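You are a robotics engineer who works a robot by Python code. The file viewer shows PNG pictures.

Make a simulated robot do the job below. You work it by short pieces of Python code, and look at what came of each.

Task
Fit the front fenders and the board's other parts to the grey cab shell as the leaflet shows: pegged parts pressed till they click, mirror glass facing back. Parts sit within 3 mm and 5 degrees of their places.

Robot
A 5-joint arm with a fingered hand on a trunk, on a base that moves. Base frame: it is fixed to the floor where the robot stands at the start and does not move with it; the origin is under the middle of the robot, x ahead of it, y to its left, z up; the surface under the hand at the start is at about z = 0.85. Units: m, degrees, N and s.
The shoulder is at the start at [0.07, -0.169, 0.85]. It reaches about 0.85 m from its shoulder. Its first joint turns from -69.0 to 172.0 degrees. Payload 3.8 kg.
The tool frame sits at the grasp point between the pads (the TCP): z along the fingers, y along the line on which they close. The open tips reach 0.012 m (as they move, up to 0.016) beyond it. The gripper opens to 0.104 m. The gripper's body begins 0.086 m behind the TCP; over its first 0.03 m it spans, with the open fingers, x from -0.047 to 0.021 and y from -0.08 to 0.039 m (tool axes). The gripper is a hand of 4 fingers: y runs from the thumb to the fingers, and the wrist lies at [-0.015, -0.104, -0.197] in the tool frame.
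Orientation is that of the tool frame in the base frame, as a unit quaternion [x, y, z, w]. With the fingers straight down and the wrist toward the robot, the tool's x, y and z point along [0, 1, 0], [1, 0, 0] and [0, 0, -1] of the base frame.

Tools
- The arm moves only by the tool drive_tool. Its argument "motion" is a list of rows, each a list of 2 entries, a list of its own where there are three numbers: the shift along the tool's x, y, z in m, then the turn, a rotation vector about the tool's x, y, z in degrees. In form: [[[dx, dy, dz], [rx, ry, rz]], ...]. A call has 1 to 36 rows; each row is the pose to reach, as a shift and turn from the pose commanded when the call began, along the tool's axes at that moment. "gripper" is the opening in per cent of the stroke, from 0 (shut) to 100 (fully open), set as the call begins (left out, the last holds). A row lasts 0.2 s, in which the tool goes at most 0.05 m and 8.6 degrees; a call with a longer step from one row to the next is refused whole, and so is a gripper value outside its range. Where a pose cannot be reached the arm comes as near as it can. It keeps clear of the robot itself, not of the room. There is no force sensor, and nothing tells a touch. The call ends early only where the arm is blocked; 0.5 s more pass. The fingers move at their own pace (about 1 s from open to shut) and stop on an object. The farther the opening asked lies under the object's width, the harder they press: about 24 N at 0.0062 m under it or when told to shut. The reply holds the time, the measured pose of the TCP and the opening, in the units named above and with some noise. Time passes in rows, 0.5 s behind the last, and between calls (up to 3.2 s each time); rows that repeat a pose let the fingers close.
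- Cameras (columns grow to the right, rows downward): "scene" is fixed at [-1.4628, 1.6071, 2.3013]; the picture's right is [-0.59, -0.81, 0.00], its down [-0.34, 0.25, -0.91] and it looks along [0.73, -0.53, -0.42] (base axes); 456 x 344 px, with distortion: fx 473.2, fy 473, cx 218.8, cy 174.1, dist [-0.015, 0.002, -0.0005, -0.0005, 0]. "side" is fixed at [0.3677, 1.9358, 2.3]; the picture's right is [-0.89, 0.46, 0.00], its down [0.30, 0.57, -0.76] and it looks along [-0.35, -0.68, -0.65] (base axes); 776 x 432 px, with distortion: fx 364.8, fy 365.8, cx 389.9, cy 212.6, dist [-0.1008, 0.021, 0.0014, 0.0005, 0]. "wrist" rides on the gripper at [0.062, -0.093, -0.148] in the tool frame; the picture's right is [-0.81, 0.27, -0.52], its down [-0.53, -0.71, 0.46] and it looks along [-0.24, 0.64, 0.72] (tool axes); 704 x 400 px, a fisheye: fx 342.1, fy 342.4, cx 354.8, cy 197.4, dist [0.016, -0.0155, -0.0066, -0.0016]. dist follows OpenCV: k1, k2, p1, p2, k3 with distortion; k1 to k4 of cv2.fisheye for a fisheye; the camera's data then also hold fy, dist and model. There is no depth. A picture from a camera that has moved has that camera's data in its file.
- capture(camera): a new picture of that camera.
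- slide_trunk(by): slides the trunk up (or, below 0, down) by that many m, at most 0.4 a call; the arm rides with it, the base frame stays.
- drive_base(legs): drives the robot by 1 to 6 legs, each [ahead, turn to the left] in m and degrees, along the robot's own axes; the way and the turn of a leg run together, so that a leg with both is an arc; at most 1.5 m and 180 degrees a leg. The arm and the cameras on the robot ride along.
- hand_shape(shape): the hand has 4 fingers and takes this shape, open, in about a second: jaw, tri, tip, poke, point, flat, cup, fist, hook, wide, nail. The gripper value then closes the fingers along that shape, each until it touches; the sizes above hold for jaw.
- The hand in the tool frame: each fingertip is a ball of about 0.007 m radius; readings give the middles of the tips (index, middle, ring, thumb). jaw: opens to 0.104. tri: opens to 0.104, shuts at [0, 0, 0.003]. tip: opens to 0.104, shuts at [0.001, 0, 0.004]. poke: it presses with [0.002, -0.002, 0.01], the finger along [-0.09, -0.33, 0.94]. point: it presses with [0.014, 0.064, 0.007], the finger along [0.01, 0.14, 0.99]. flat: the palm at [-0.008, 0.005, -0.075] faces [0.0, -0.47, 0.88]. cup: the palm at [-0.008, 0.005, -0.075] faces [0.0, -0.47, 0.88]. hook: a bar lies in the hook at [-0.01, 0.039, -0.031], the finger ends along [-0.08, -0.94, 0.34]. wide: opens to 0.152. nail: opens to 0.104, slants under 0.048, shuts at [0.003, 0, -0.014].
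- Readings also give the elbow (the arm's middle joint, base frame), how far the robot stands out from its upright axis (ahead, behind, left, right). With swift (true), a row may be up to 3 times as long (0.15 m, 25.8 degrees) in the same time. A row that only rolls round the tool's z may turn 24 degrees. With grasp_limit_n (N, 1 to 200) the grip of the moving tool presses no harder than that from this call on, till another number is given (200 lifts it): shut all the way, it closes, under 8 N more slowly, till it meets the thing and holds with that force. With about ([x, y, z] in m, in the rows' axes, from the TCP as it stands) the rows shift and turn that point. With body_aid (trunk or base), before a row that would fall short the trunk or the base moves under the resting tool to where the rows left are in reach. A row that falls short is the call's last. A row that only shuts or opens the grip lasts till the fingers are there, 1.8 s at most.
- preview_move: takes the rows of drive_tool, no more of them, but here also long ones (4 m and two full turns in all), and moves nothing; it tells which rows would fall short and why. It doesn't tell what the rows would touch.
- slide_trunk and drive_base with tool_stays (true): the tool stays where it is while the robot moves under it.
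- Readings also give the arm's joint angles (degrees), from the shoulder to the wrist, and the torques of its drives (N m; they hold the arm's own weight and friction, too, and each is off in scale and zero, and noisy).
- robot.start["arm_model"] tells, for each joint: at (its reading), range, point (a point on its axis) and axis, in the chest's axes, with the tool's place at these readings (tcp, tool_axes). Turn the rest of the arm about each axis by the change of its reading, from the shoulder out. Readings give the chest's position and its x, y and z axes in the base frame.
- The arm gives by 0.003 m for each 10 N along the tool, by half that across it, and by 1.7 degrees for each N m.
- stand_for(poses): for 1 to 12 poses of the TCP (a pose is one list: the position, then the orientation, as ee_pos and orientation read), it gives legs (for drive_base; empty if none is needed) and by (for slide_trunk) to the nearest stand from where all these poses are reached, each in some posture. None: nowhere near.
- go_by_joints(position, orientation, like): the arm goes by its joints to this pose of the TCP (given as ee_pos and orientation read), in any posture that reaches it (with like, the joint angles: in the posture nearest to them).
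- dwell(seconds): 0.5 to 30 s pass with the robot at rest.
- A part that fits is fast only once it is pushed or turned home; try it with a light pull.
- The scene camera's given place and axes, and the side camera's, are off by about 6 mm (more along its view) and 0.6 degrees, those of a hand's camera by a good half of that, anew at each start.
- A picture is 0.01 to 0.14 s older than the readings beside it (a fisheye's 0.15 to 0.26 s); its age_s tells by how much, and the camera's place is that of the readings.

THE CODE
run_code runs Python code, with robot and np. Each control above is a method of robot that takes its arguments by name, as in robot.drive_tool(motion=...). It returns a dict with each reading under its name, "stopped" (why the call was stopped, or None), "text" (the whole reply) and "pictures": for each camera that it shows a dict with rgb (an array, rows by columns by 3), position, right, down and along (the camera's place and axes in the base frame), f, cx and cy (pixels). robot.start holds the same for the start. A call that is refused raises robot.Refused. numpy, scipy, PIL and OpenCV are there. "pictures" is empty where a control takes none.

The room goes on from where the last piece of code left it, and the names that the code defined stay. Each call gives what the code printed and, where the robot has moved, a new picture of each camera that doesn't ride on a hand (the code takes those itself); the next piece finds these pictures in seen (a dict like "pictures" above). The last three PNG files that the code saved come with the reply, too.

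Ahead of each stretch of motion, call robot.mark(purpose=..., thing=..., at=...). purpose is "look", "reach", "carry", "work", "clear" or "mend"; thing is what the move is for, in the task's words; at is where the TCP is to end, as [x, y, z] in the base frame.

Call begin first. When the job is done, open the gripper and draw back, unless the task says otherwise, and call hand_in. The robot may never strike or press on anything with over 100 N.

Request:
begin()

```text
The code runs in /workdir/runs/start0.
t: 0.0
ee_pos: [0.5823, -0.1396, 1.1231]
orientation: [0.708, 0.707, -0.001, 0.0]
gripper_width: 0.1036
shape: jaw
fingertips: [[0.0065, 0.0584, 0.0027], [-0.0099, 0.0589, 0.0037], [-0.0282, 0.0588, -0.0001], [-0.0003, -0.0586, 0.0019]]
joint angles: [128.1, -1.5, 0.0, 24.1, 0.0, -115.2, 1.5]
joint torques: [15.75, 0.72, -0.92, 5.86, -0.03, 0.92, 0.09]
elbow: [0.3182, -0.1614, 1.0824]
trunk travel left (down, up): [-0.303, 0.637]
robot x, y, heading: [-0.002, 0.0018, -0.0]
stands out: [0.658, 0.272, 0.309, 0.309]
chest position: [-0.0006, -0.0006, 0.8497]
chest axes: [[1.0, 0.0, 0.0], [0.0, 1.0, 0.0001], [0.0, -0.0001, 1.0]]
at 0 s; pictures: scene, side
```

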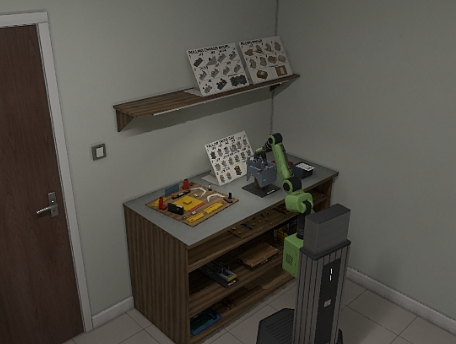

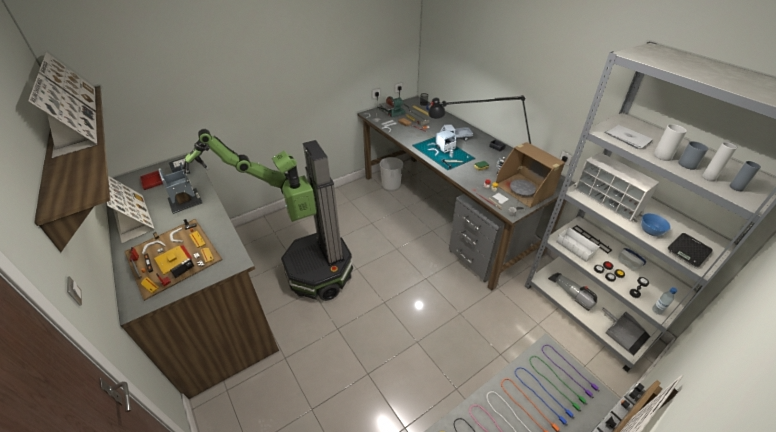

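```python
import numpy as np, cv2, json
from PIL import Image
print(robot.start.keys())
print(robot.start['arm_model'])
print(robot.start['text'] if 'text' in robot.start else '')
r=robot.capture(camera='wrist')
print(r.keys())
p=r['pictures']['wrist']
print({k:v for k,v in p.items() if k!='rgb'})
Image.fromarray(p['rgb']).resize((1408,800),Image.LANCZOS).save('w0.png')
for c in ['scene','side']:
    q=robot.start['pictures'][c]
    print({k:v for k,v in q.items() if k!='rgb'})
Image.fromarray(robot.start['pictures']['scene']['rgb']).crop((130,110,350,260)).resize((1320,900),Image.BICUBIC).save('sc.png')
Image.fromarray(robot.start['pictures']['side']['rgb']).crop((90,120,270,320)).resize((1080,1200),Image.BICUBIC).save('sd.png')
```

```text
dict_keys(['stopped', 'text', 't', 'ee_pos', 'orientation', 'gripper_width', 'shape', 'fingertips', 'joint angles', 'joint torques', 'elbow', 'trunk travel left (down, up)', 'robot x, y, heading', 'stands out', 'chest position', 'chest axes', 'pictures', 'arm_model'])
{'at': [128.11, -1.45, 0.0, 24.06, 0.0, -115.17, 1.45], 'range': [[-66.0, 170.0], [-23.0, 147.0], [0.0, 0.0], [2.0, 144.0], [0.0, 0.0], [-115.0, 115.0], [-172.0, 172.0]], 'point': [[0.07, -0.1003, 0.0001], [0.07, -0.1695, 0.0001], [0.1501, -0.1669, 0.0629], [0.3187, -0.1608, 0.2329], [0.3873, -0.1584, 0.2992], [0.4772, -0.1539, 0.4697], [0.5103, -0.154, 0.4257]], 'axis': [[0.0, -1.0, 0.0001], [0.6172, -0.0001, -0.7868], [0.0, 0.0, 0.0], [0.02, -0.9997, 0.0158], [0.0, 0.0, 0.0], [0.02, -0.9997, 0.0158], [0.6018, -0.0006, -0.7986]], 'slides': [False, False, False, False, False, False, False], 'tcp': [0.5817, -0.1391, 0.2724], 'tool_axes': [[0.0003, 1.0, -0.0005], [1.0, -0.0003, 0.0], [0.0, -0.0005, -1.0]]}
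t: 0.0
ee_pos: [0.5823, -0.1396, 1.1231]
orientation: [0.708, 0.707, -0.001, 0.0]
gripper_width: 0.1036
shape: jaw
fingertips: [[0.0065, 0.0584, 0.0027], [-0.0099, 0.0589, 0.0037], [-0.0282, 0.0588, -0.0001], [-0.0003, -0.0586, 0.0019]]
joint angles: [128.1, -1.5, 0.0, 24.1, 0.0, -115.2, 1.5]
joint torques: [15.75, 0.72, -0.92, 5.86, -0.03, 0.92, 0.09]
elbow: [0.3182, -0.1614, 1.0824]
trunk travel left (down, up): [-0.303, 0.637]
robot x, y, heading: [-0.002, 0.0018, -0.0]
stands out: [0.658, 0.272, 0.309, 0.309]
chest position: [-0.0006, -0.0006, 0.8497]
chest axes: [[1.0, 0.0, 0.0], [0.0, 1.0, 0.0001], [0.0, -0.0001, 1.0]]
dict_keys(['stopped', 'text', 'taken', 'pictures'])
{'position': array([ 0.4907, -0.0779,  1.2694]), 'right': array([ 0.2768, -0.8101,  0.5168]), 'down': array([-0.7138, -0.5334, -0.4539]), 'along': array([ 0.6434, -0.2433, -0.7259]), 'f': 342.1, 'cx': 354.8, 'cy': 197.4, 'fy': 342.4, 'dist': array([ 0.016 , -0.0155, -0.0066, -0.0016]), 'model': 'fisheye', 'age_s': 0.22}
{'position': array([-1.4628,  1.6071,  2.3013]), 'right': array([-0.5853, -0.8108,  0.    ]), 'down': array([-0.3436,  0.248 , -0.9058]), 'along': array([ 0.7345, -0.5301, -0.4237]), 'f': 473.2, 'cx': 218.8, 'cy': 174.1, 'fy': 473.0, 'dist': array([-0.015 ,  0.002 , -0.0005, -0.0005,  0.    ]), 'model': 'radial', 'age_s': 0.038}
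{'position': array([0.3677, 1.9358, 2.3   ]), 'right': array([-0.8894,  0.4571,  0.    ]), 'down': array([ 0.2952,  0.5744, -0.7635]), 'along': array([-0.349 , -0.679 , -0.6458]), 'f': 364.8, 'cx': 389.9, 'cy': 212.6, 'fy': 365.8, 'dist': array([-0.1008,  0.021 ,  0.0014,  0.0005,  0.    ]), 'model': 'radial', 'age_s': 0.086}
at 0 s; pictures: w0.png, sc.png, sd.png
```

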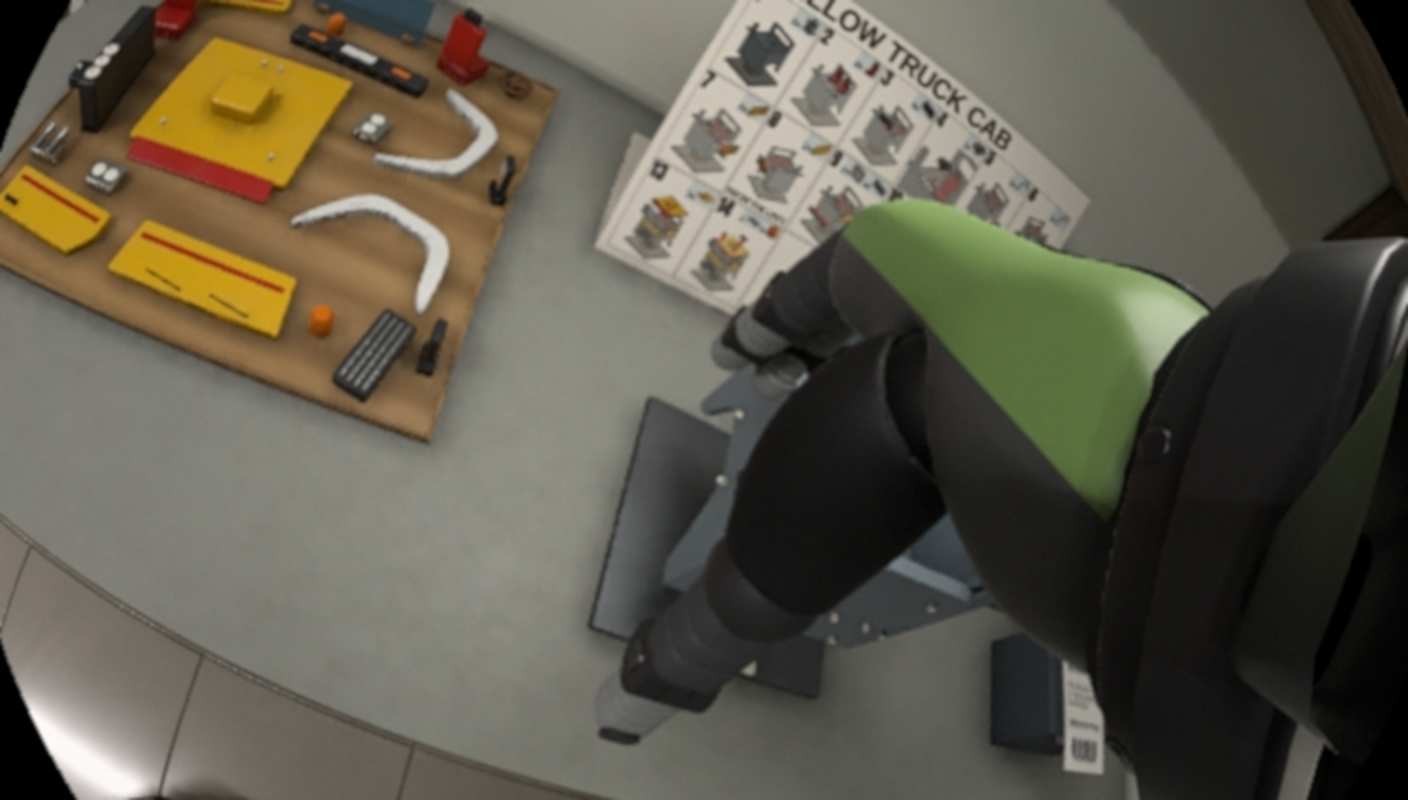

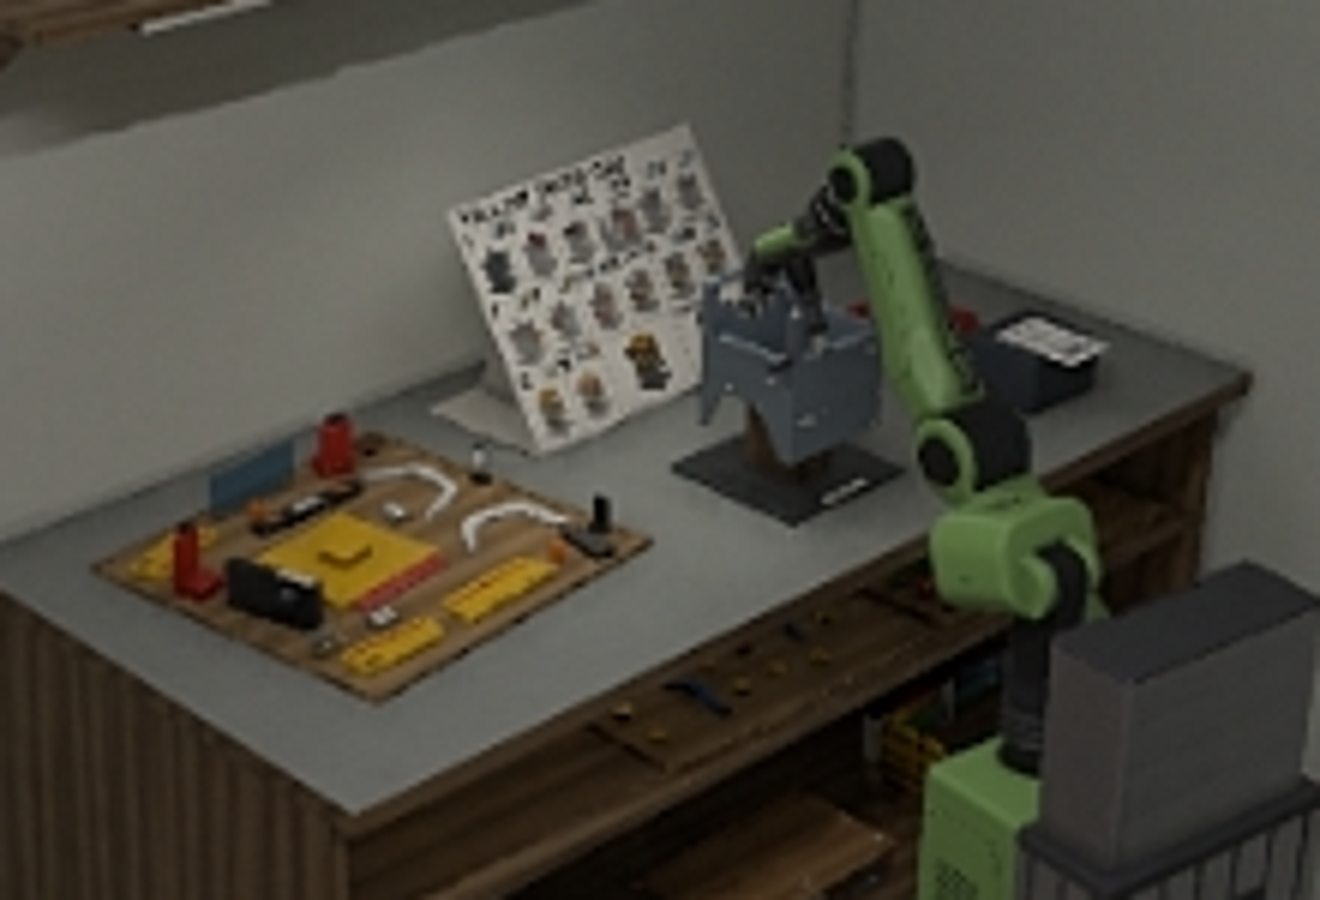

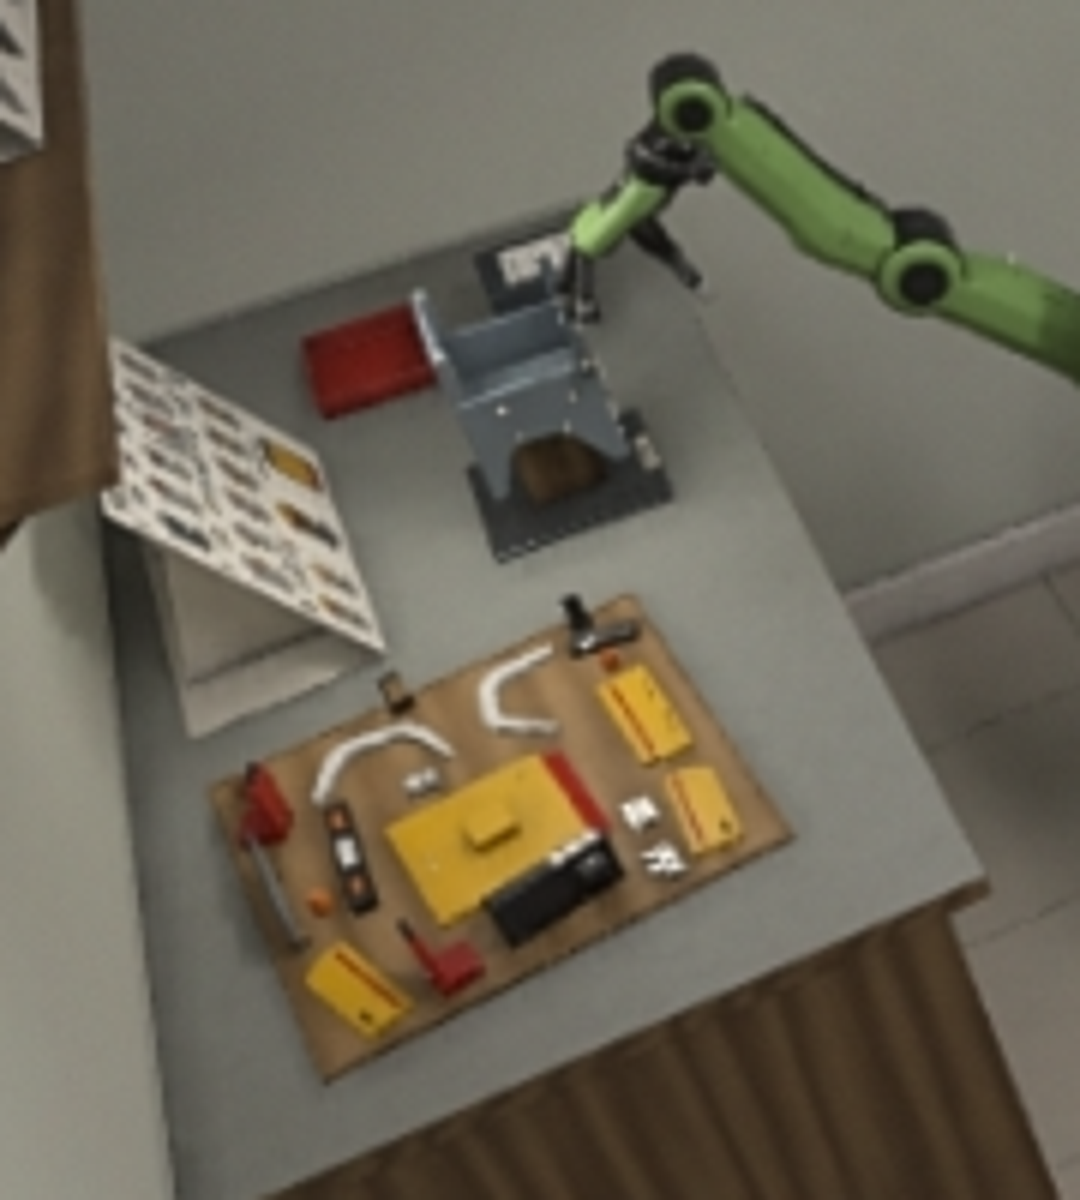

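```python
lib = r'''
import numpy as np, cv2, pickle, os
from PIL import Image, ImageDraw
from scipy.spatial.transform import Rotation as Rot
from scipy.optimize import least_squares
np.set_printoptions(precision=4,suppress=True,linewidth=160)
def U(v):
    v=np.array(v,float); return v/np.linalg.norm(v)
def camR(p): return np.array([p['right'],p['down'],p['along']],float).T
def proj(p,X):
    X=np.atleast_2d(np.array(X,float)); c=(X-p['position'])@camR(p)
    d=p['dist']
    if p['model']=='fisheye':
        r=np.hypot(c[:,0],c[:,1]); th=np.arctan2(r,c[:,2]); t2=np.minimum(th,1.35)**2
        td=th*(1+d[0]*t2+d[1]*t2**2+d[2]*t2**3+d[3]*t2**4)
        s=td/np.maximum(r,1e-12); x=c[:,0]*s; y=c[:,1]*s
    else:
        a=c[:,0]/c[:,2]; b=c[:,1]/c[:,2]; r2=a*a+b*b; k=1+d[0]*r2+d[1]*r2**2+d[4]*r2**3
        x=a*k+2*d[2]*a*b+d[3]*(r2+2*a*a); y=b*k+d[2]*(r2+2*b*b)+2*d[3]*a*b
    return np.c_[p['f']*x+p['cx'],p['fy']*y+p['cy']]
def ray(p,uv):
    uv=np.atleast_2d(np.array(uv,float)); x=(uv[:,0]-p['cx'])/p['f']; y=(uv[:,1]-p['cy'])/p['fy']; d=p['dist']
    if p['model']=='fisheye':
        td=np.hypot(x,y); th=td.copy()
        for i in range(20):
            t2=th*th; th=td/(1+d[0]*t2+d[1]*t2**2+d[2]*t2**3+d[3]*t2**4)
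        s=np.sin(th)/np.maximum(td,1e-12); c=np.c_[x*s,y*s,np.cos(th)]
    else:
        a=x.copy(); b=y.copy()
        for i in range(30):
            r2=a*a+b*b; k=1+d[0]*r2+d[1]*r2**2+d[4]*r2**3
            a=(x-2*d[2]*a*b-d[3]*(r2+2*a*a))/k; b=(y-d[2]*(r2+2*b*b)-2*d[3]*a*b)/k
        c=np.c_[a,b,np.ones_like(a)]; c/=np.linalg.norm(c,axis=1)[:,None]
    return c@camR(p).T
def onplane(p,uv,P0,n):
    r=ray(p,uv); n=np.array(n,float); t=((np.array(P0)-p['position'])@n)/(r@n); return p['position']+r*t[:,None]
def onz(p,uv,z): return onplane(p,uv,[0,0,z],[0,0,1])
def tri(obs):
    A=np.zeros((3,3)); b=np.zeros(3)
    for p,uv in obs:
        r=ray(p,uv)[0]; w=1; M=np.eye(3)-np.outer(r,r); A+=M; b+=M@p['position']
    X=np.linalg.solve(A,b)
    f=lambda X: np.concatenate([proj(p,X)[0]-np.array(uv) for p,uv in obs])
    X=least_squares(f,X).x
    return X,f(X).round(1)
def ortho(p,O,ex,ey,xr,yr,res):
    # picture of plane O+a*ex+b*ey ; a to the right, b up
    a=np.arange(xr[0],xr[1],res); b=np.arange(yr[1],yr[0],-res); A,B=np.meshgrid(a,b)
    X=np.array(O)+A[...,None]*np.array(ex)+B[...,None]*np.array(ey)
    uv=proj(p,X.reshape(-1,3)).reshape(A.shape+(2,)).astype(np.float32)
    return cv2.remap(p['rgb'].astype(np.float32),uv[...,0],uv[...,1],cv2.INTER_CUBIC)
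def save(im,name,gain=1.0,gam=1.0):
    im=np.clip(np.array(im,float)*gain/255,0,1)**gam*255
    Image.fromarray(im.astype(np.uint8)).save(name)
def crop(p,box,s,gain=1.0,gam=1.0,pts=None,grid=True,lines=None):
    x0,y0,x1,y1=box
    X,Y=np.meshgrid(x0+np.arange(int((x1-x0)*s))/s,y0+np.arange(int((y1-y0)*s))/s)
    im=cv2.remap(p['rgb'].astype(np.float32),X.astype(np.float32),Y.astype(np.float32),cv2.INTER_CUBIC)
    im=(np.clip(im*gain/255,0,1)**gam*255).astype(np.uint8).copy()
    if grid:
        st=10 if s>=5 else (20 if s>=2.5 else 50)
        for u in range(int(np.ceil(x0/st))*st,int(x1),st):
            cv2.line(im,(int((u-x0)*s),0),(int((u-x0)*s),8),(0,255,255),1); cv2.putText(im,str(u),(int((u-x0)*s)-10,20),0,0.36,(0,255,255),1)
        for v in range(int(np.ceil(y0/st))*st,int(y1),st):
            cv2.line(im,(0,int((v-y0)*s)),(8,int((v-y0)*s)),(0,255,255),1); cv2.putText(im,str(v),(10,int((v-y0)*s)+4),0,0.36,(0,255,255),1)
    if pts is not None:
        for u,v in proj(p,pts):
            cv2.drawMarker(im,(int(round((u-x0)*s)),int(round((v-y0)*s))),(255,0,255),cv2.MARKER_CROSS,9,1)
    if lines is not None:
        for L in lines:
            L=np.array(L,float); P=np.concatenate([np.linspace(L[i],L[i+1],8) for i in range(len(L)-1)])
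            uv=(proj(p,P)-[x0,y0])*s
            cv2.polylines(im,[(uv*16).astype(np.int32)],False,(0,255,0),1,cv2.LINE_AA,4)
    return im
'''
open('lib.py','w').write(lib); exec(lib)
PICS={}
def snap(name,cam='wrist',n=6):
    ps=[robot.capture(camera=cam)['pictures'][cam] for i in range(n)]
    p=dict(ps[-1]); p['rgb']=np.mean([q['rgb'].astype(np.float32) for q in ps],0)
    for k in ['position','right','down','along']: p[k]=np.mean([q[k] for q in ps],0)
    p['sd']=np.std([q['position'] for q in ps],0)
    PICS[name]=p; return p
w0=snap('w0'); sc0=snap('sc0','scene',10); sd0=snap('sd0','side',10)
print(w0['sd'],w0['position'])
r=robot.capture(camera='wrist'); print(r['text'], r['taken'])
save(crop(w0,(0,0,300,240),4.5),'a.png')
save(crop(sd0,(95,140,235,310),7,1.2),'b.png')
save(crop(sc0,(135,120,325,240),7,1.5),'c.png')
```

```text
[0. 0. 0.] [ 0.4907 -0.0779  1.2694]
taken
at 0 s; pictures: a.png, b.png, c.png
```

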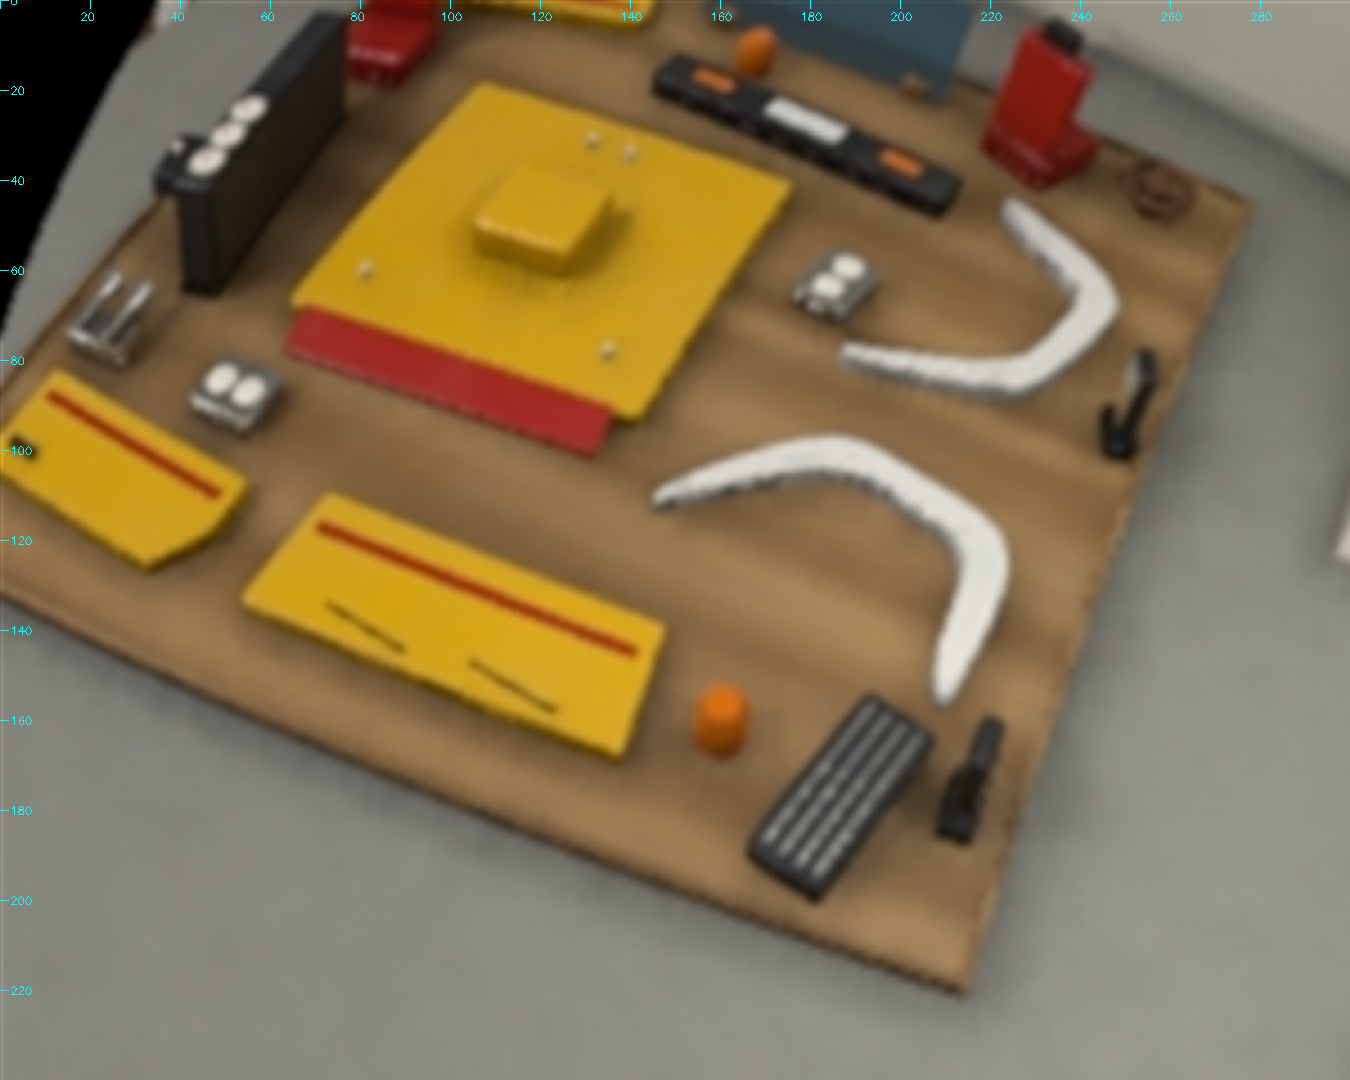

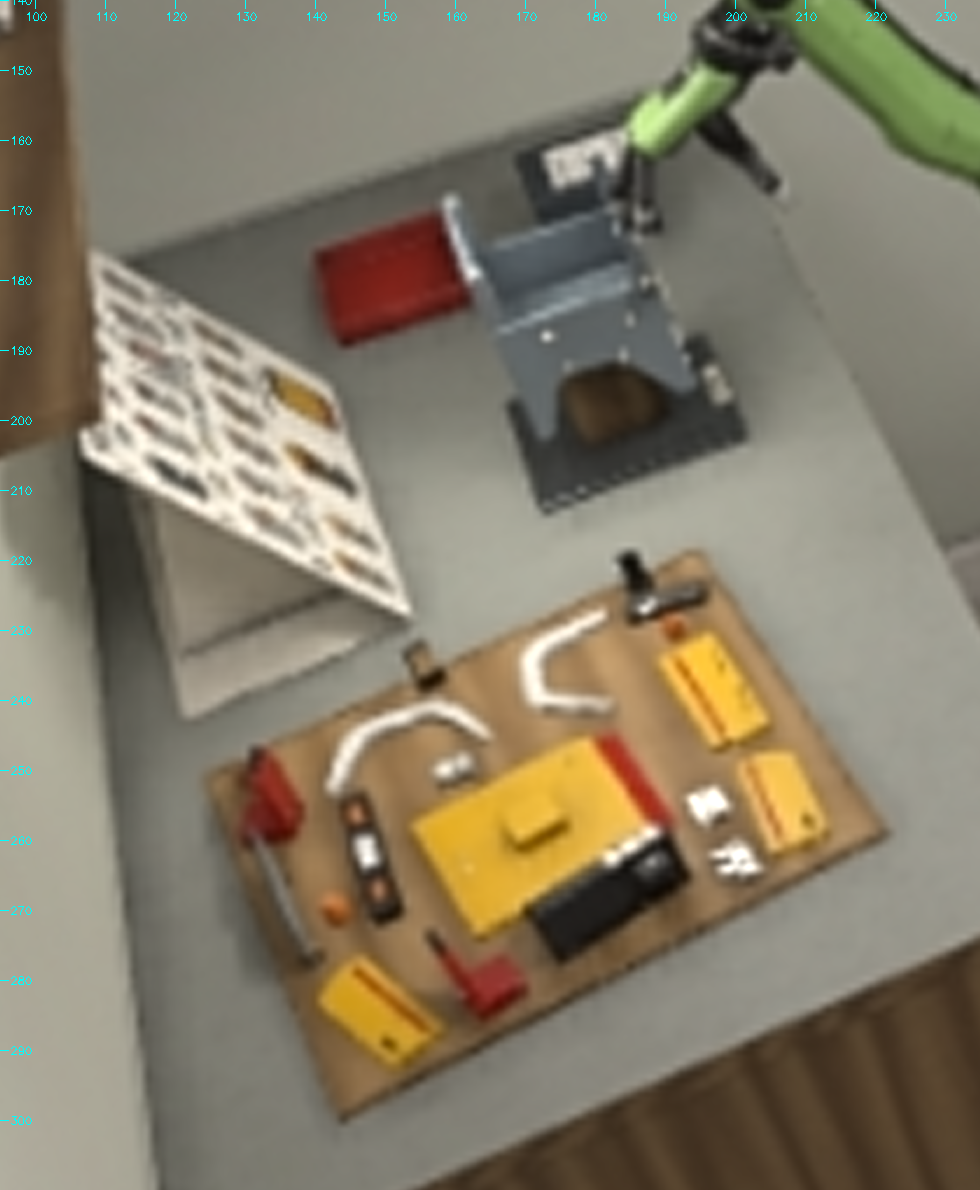

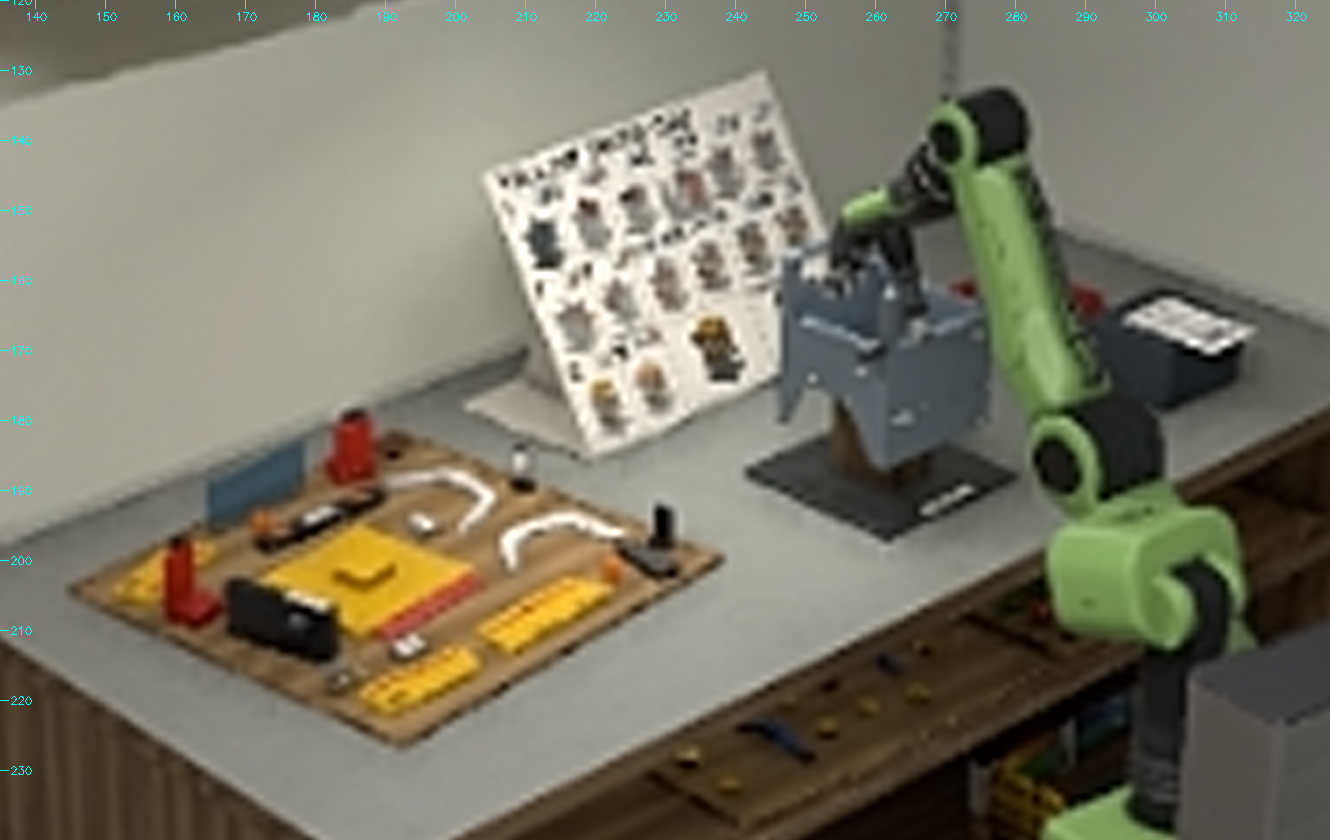

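```python
def px(box,s,x,y): return (box[0]+x/s, box[1]+y/s)
W=lambda x,y:(w0,(x/4.5,y/4.5)); D=lambda x,y:(sd0,(95+x/7,140+y/7)); C=lambda x,y:(sc0,(135+x/7,120+y/7)); W2=lambda x,y:(w0,(x/2,y/2))
for n,o in {'board near right':[W(965,992),D(697,548),C(724,557)],'board far right':[W(1255,203),D(205,775),C(398,428)],
 'board near left':[D(888,830),C(402,745)],'board far left':[D(341,1118),C(68,590)],
 'plate near left':[W2(590,626),D(747,436),C(888,540)],'plate far left':[W2(652,398),D(545,513),C(745,470)],
 'leaf bl':[W2(595,245),D(412,614),C(591,459)],'leaf tl':[D(80,447),C(482,172)],'leaf tr':[W2(1090,200),D(92,250),C(765,71)],
 'cab rear tip':[W2(703,410),D(545,437),C(783,423)],'cab front tip':[W2(666,583),D(692,392),C(885,466)],
 'cab top rear l':[D(477,275),C(787,258)],'pillar l':[D(642,220),C(888,287)]}.items():
    print(n,*tri(o))
print(onz(w0,[(0,258),(100,327),(206,371)],0.85))
save(crop(w0,(290,0,560,170),5),'a.png')
```

```text
board near right [ 0.6781 -0.0506  0.877 ] [ 0.2  1.1  1.1  0.6 -5.5 -3.3]
board far right [1.0691 0.0518 0.8739] [ 1.   0.4  3.2  0.1 -4.8 -1.7]
board near left [0.5804 0.323  0.8353] [ 0.2  0.4  0.2 -0.5]
board far left [0.9957 0.4229 0.829 ] [ 0.  0.  0. -0.]
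plate near left [ 0.6289 -0.1957  0.8665] [ 0.6  1.4  0.6  2.2 -6.8 -2.6]
plate far left [ 0.8017 -0.169   0.8784] [ 0.3  1.1  1.1  0.2 -5.7 -2.7]
leaf bl [ 0.9066 -0.0708  0.8768] [ 0.6  0.6  2.9  0.7 -4.5 -2.7]
leaf tl [ 1.0924 -0.1129  1.0981] [ 0.4  1.   0.5 -1.3]
leaf tr [ 1.0982 -0.4185  1.1258] [ 0.4  1.1  0.5 -2.  -5.8  0.5]
cab rear tip [ 0.7746 -0.1917  0.9319] [ 0.6  0.9  2.3  1.1 -5.9 -2.5]
cab front tip [ 0.6557 -0.2124  0.9221] [ 0.6  1.1  1.1  1.4 -6.8 -1.8]
cab top rear l [ 0.7928 -0.2611  1.0705] [ 0.4  1.1  0.4 -1.2]
pillar l [ 0.6487 -0.2616  1.0855] [ 0.2  0.4  0.2 -0.5]
[[ 0.4743  0.1667  0.85  ]
 [ 0.4948  0.0045  0.85  ]
 [ 0.5161 -0.1268  0.85  ]]
at 0 s; pictures: a.png
```

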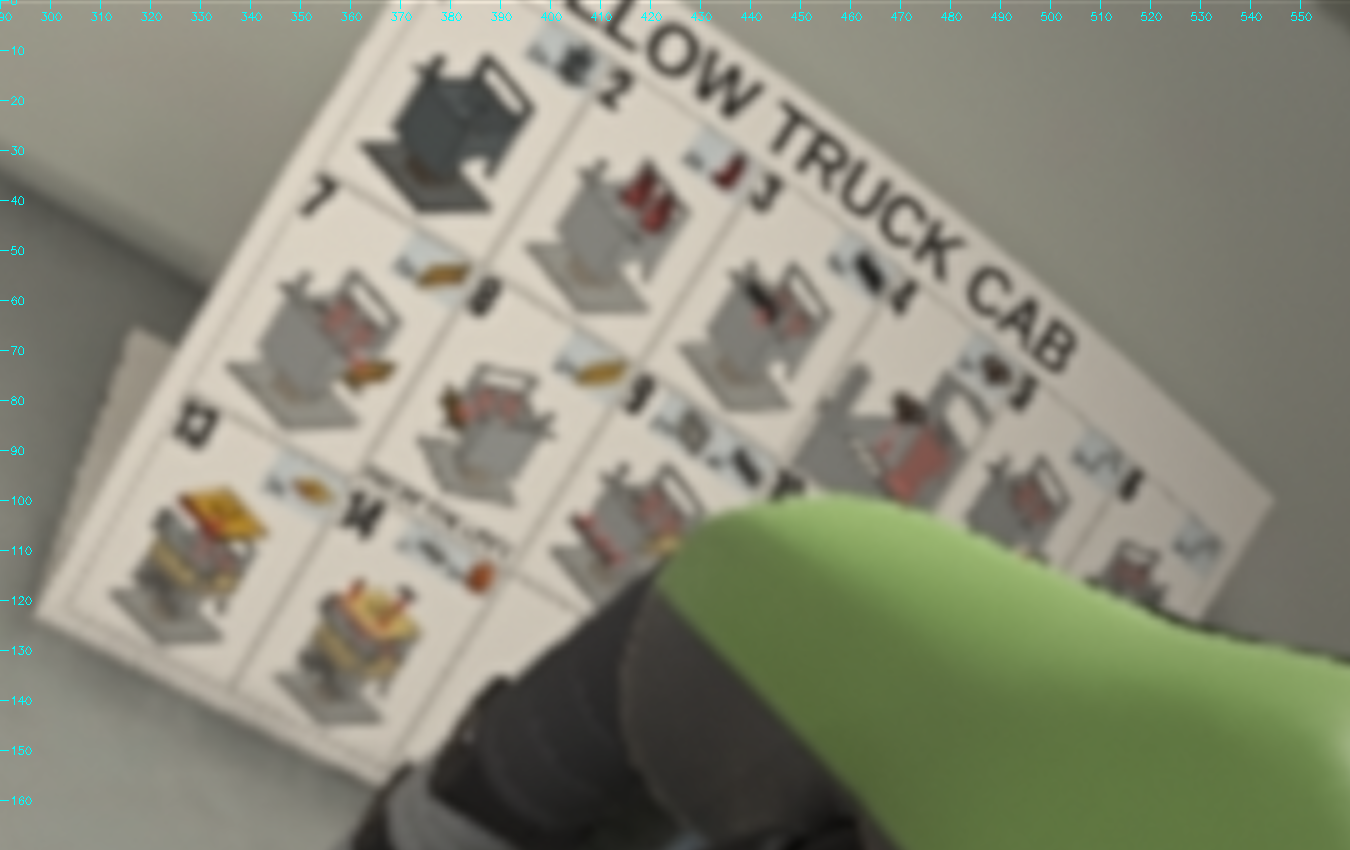

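```python
lib2 = r'''
AM=robot.start['arm_model']
JI=[0,1,3,5,6]
Q0=np.array(AM['at'])[JI]; QR=np.array(AM['range'])[JI]; JP=np.array(AM['point'])[JI]; JA=np.array([U(a) for a in np.array(AM['axis'])[JI]])
T0=np.eye(4); T0[:3,:3]=Rot.from_matrix(np.array(AM['tool_axes']).T).as_matrix(); T0[:3,3]=AM['tcp']
def rodr(a,th):
    K=np.array([[0,-a[2],a[1]],[a[2],0,-a[0]],[-a[1],a[0],0]]); return np.eye(3)+np.sin(th)*K+(1-np.cos(th))*K@K
def TT(R=None,p=(0,0,0)):
    T=np.eye(4); 
    if R is not None: T[:3,:3]=R
    T[:3,3]=p; return T
def Rx(d): return rodr([1,0,0],np.radians(d))
def Ry(d): return rodr([0,1,0],np.radians(d))
def Rz(d): return rodr([0,0,1],np.radians(d))
def inv(T): return TT(T[:3,:3].T,-T[:3,:3].T@T[:3,3])
def ap(T,X): return np.array(X,float)@T[:3,:3].T+T[:3,3]
def chestT(b): return TT(Rz(b[2]),[b[0],b[1],b[3]])   # b = x,y,heading,z
def fk(q,b,full=False):
    T=chestT(b); Ts=[]
    for i in range(5):
        R=rodr(JA[i],np.radians(q[i]-Q0[i])); T=T@TT(R,JP[i]-R@JP[i]); Ts.append(T)
    if full: return T@T0,Ts
    return T@T0
def skel(q,b):
    T,Ts=fk(q,b,True)
    return np.array([ap(Ts[0],JP[1]),ap(Ts[1],JP[2]),ap(Ts[2],JP[3]),T[:3,3]])
def perr(T,Tg): return np.r_[T[:3,3]-Tg[:3,3],Rot.from_matrix(T[:3,:3]@Tg[:3,:3].T).as_rotvec()]
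def poseT(r): return TT(Rot.from_quat(r['orientation']).as_matrix(),r['ee_pos'])
def baseof(r):
    a=np.array(r['chest axes']); c=r['chest position']
    return np.array([c[0],c[1],np.degrees(np.arctan2(a[0][1],a[0][0])),c[2]])
def qof(r): return np.array(r['joint angles'])[JI]
def toolR(z,y):
    z=U(z); y=np.array(y,float); y=U(y-z*(y@z)); return np.array([np.cross(y,z),y,z]).T
def rel(Tc,T):
    D=inv(Tc)@T; return [D[:3,3].tolist(),np.degrees(Rot.from_matrix(D[:3,:3]).as_rotvec()).tolist()]
'''
open('lib2.py','w').write(lib2); exec(lib2)
r0=robot.start
print(fk(qof(r0),baseof(r0))); print(poseT(r0))
print('roll axis in tool',T0[:3,:3].T@JA[4], 'wrist',ap(inv(T0),JP[3]),ap(inv(T0),JP[4]))
print(skel(Q0,[0,0,0,0]), np.linalg.norm(np.diff(skel(Q0,[0,0,0,0]),axis=0),axis=1))
print(skel([0,0,0,0,0],[0,0,0,0]))
print(robot.preview_move(motion=[[[0,0.1,0],[0,0,0]]]))
print(robot.preview_move(motion=[[[0.05,0,0],[0,0,0]],[[0.1,0,0],[0,0,0]],[[0.2,0,0],[0,0,0]]]))
print(robot.preview_move(motion=[[[0,0,0],[0,0,10]],[[0,0,0],[0,0,30]]]))
print(robot.preview_move(motion=[[[0,0,0],[0,0,-10]],[[0,0,0],[0,0,-30]]]))
print([m for m in dir(robot) if not m.startswith('_')])
```

```text
[[ 0.0003  1.      0.      0.581 ]
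 [ 1.     -0.0003 -0.0005 -0.1392]
 [-0.0005  0.     -1.      1.1221]
 [ 0.      0.      0.      1.    ]]
[[ 0.0014  1.     -0.0014  0.5823]
 [ 1.     -0.0014 -0.0014 -0.1396]
 [-0.0014 -0.0014 -1.      1.1231]
 [ 0.      0.      0.      1.    ]]
roll axis in tool [-0.      0.6018  0.7986] wrist [-0.0149 -0.1045 -0.1973] [-0.015  -0.0714 -0.1533]
[[ 0.07   -0.1695  0.0001]
 [ 0.3187 -0.1608  0.2329]
 [ 0.4772 -0.1539  0.4697]
 [ 0.5817 -0.1391  0.2724]] [0.3408 0.285  0.2238]
[[ 0.07   -0.1695  0.0001]
 [ 0.0997 -0.1694 -0.3394]
 [ 0.07   -0.1695 -0.6228]
 [ 0.0347 -0.1545 -0.8433]]
{'stopped': None, 'text': 'would fall short: row 1 (row 1: the arm is stretched; short by 0.093 m and 0.0 degrees; the last pose is in reach with the trunk moved by 0.15 m; with body_aid the robot looks for a place from which the rows are in reach)\nfingertips at the last pose, as now bent (base frame): [[0.74, -0.133, 1.12], [0.741, -0.15, 1.119], [0.741, -0.167, 1.123], [0.623, -0.139, 1.121]]', 'would fall short': 'row 1 (row 1: the arm is stretched; short by 0.093 m and 0.0 degrees; the last pose is in reach with the trunk moved by 0.15 m; with body_aid the robot looks for a place from which the rows are in reach)', 'fingertips at the last pose, as now bent (base frame)': [[0.74, -0.133, 1.12], [0.741, -0.15, 1.119], [0.741, -0.167, 1.123], [0.623, -0.139, 1.121]], 'pictures': {}}
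{'stopped': None, 'text': 'would fall short: row 2, 3 (row 2: the arm is stretched; short by 0.038 m and 0.0 degrees; no clear posture reaches the last pose from here; it does with the tool turned by [21.0, -21.0, 0.0] degrees about the base axes; with body_aid the robot looks for a place from which the rows are in reach)\nfingertips at the last pose, as now bent (base frame): [[0.64, 0.067, 1.119], [0.641, 0.05, 1.118], [0.641, 0.033, 1.122], [0.523, 0.061, 1.12]]', 'would fall short': 'row 2, 3 (row 2: the arm is stretched; short by 0.038 m and 0.0 degrees; no clear posture reaches the last pose from here; it does with the tool turned by [21.0, -21.0, 0.0] degrees about the base axes; with body_aid the robot looks for a place from which the rows are in reach)', 'fingertips at the last pose, as now bent (base frame)': [[0.64, 0.067, 1.119], [0.641, 0.05, 1.118], [0.641, 0.033, 1.122], [0.523, 0.061, 1.12]], 'pictures': {}}
{'stopped': None, 'text': 'would fall short: row 1, 2 (row 1: joint 4 at its end (1 is at the shoulder); short by 0.001 m and 9.0 degrees; no clear posture reaches the last pose from here; with body_aid the robot looks for a place from which the rows are in reach)\nfingertips at the last pose, as now bent (base frame): [[0.635, -0.163, 1.12], [0.627, -0.178, 1.119], [0.619, -0.193, 1.123], [0.531, -0.11, 1.121]]', 'would fall short': 'row 1, 2 (row 1: joint 4 at its end (1 is at the shoulder); short by 0.001 m and 9.0 degrees; no clear posture reaches the last pose from here; with body_aid the robot looks for a place from which the rows are in reach)', 'fingertips at the last pose, as now bent (base frame)': [[0.635, -0.163, 1.12], [0.627, -0.178, 1.119], [0.619, -0.193, 1.123], [0.531, -0.11, 1.121]], 'pictures': {}}
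{'stopped': None, 'text': 'would fall short: row 1, 2 (row 1: joint 4 at its end (1 is at the shoulder); short by 0.001 m and 9.0 degrees; no clear posture reaches the last pose from here; with body_aid the robot looks for a place from which the rows are in reach)\nfingertips at the last pose, as now bent (base frame): [[0.629, -0.105, 1.12], [0.638, -0.119, 1.119], [0.647, -0.134, 1.123], [0.531, -0.169, 1.121]]', 'would fall short': 'row 1, 2 (row 1: joint 4 at its end (1 is at the shoulder); short by 0.001 m and 9.0 degrees; no clear posture reaches the last pose from here; with body_aid the robot looks for a place from which the rows are in reach)', 'fingertips at the last pose, as now bent (base frame)': [[0.629, -0.105, 1.12], [0.638, -0.119, 1.119], [0.647, -0.134, 1.123], [0.531, -0.169, 1.121]], 'pictures': {}}
['Refused', 'start']
at 0 s; pictures: scene, side
```

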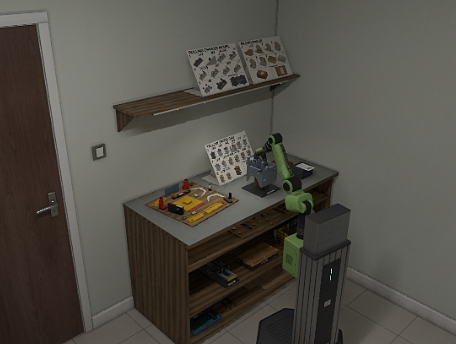

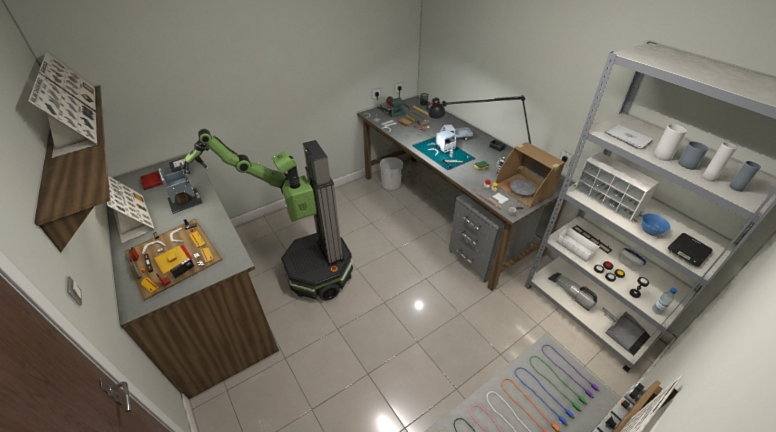

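```python
save(crop(sd0,(0,30,420,420),3.2,1.3),'a.png')
save(crop(sc0,(90,20,400,344),3.6,1.6),'b.png')
save(crop(w0,(250,150,620,400),3.6,1.3,0.8),'c.png')
```

```text
at 0 s; pictures: a.png, b.png, c.png
```

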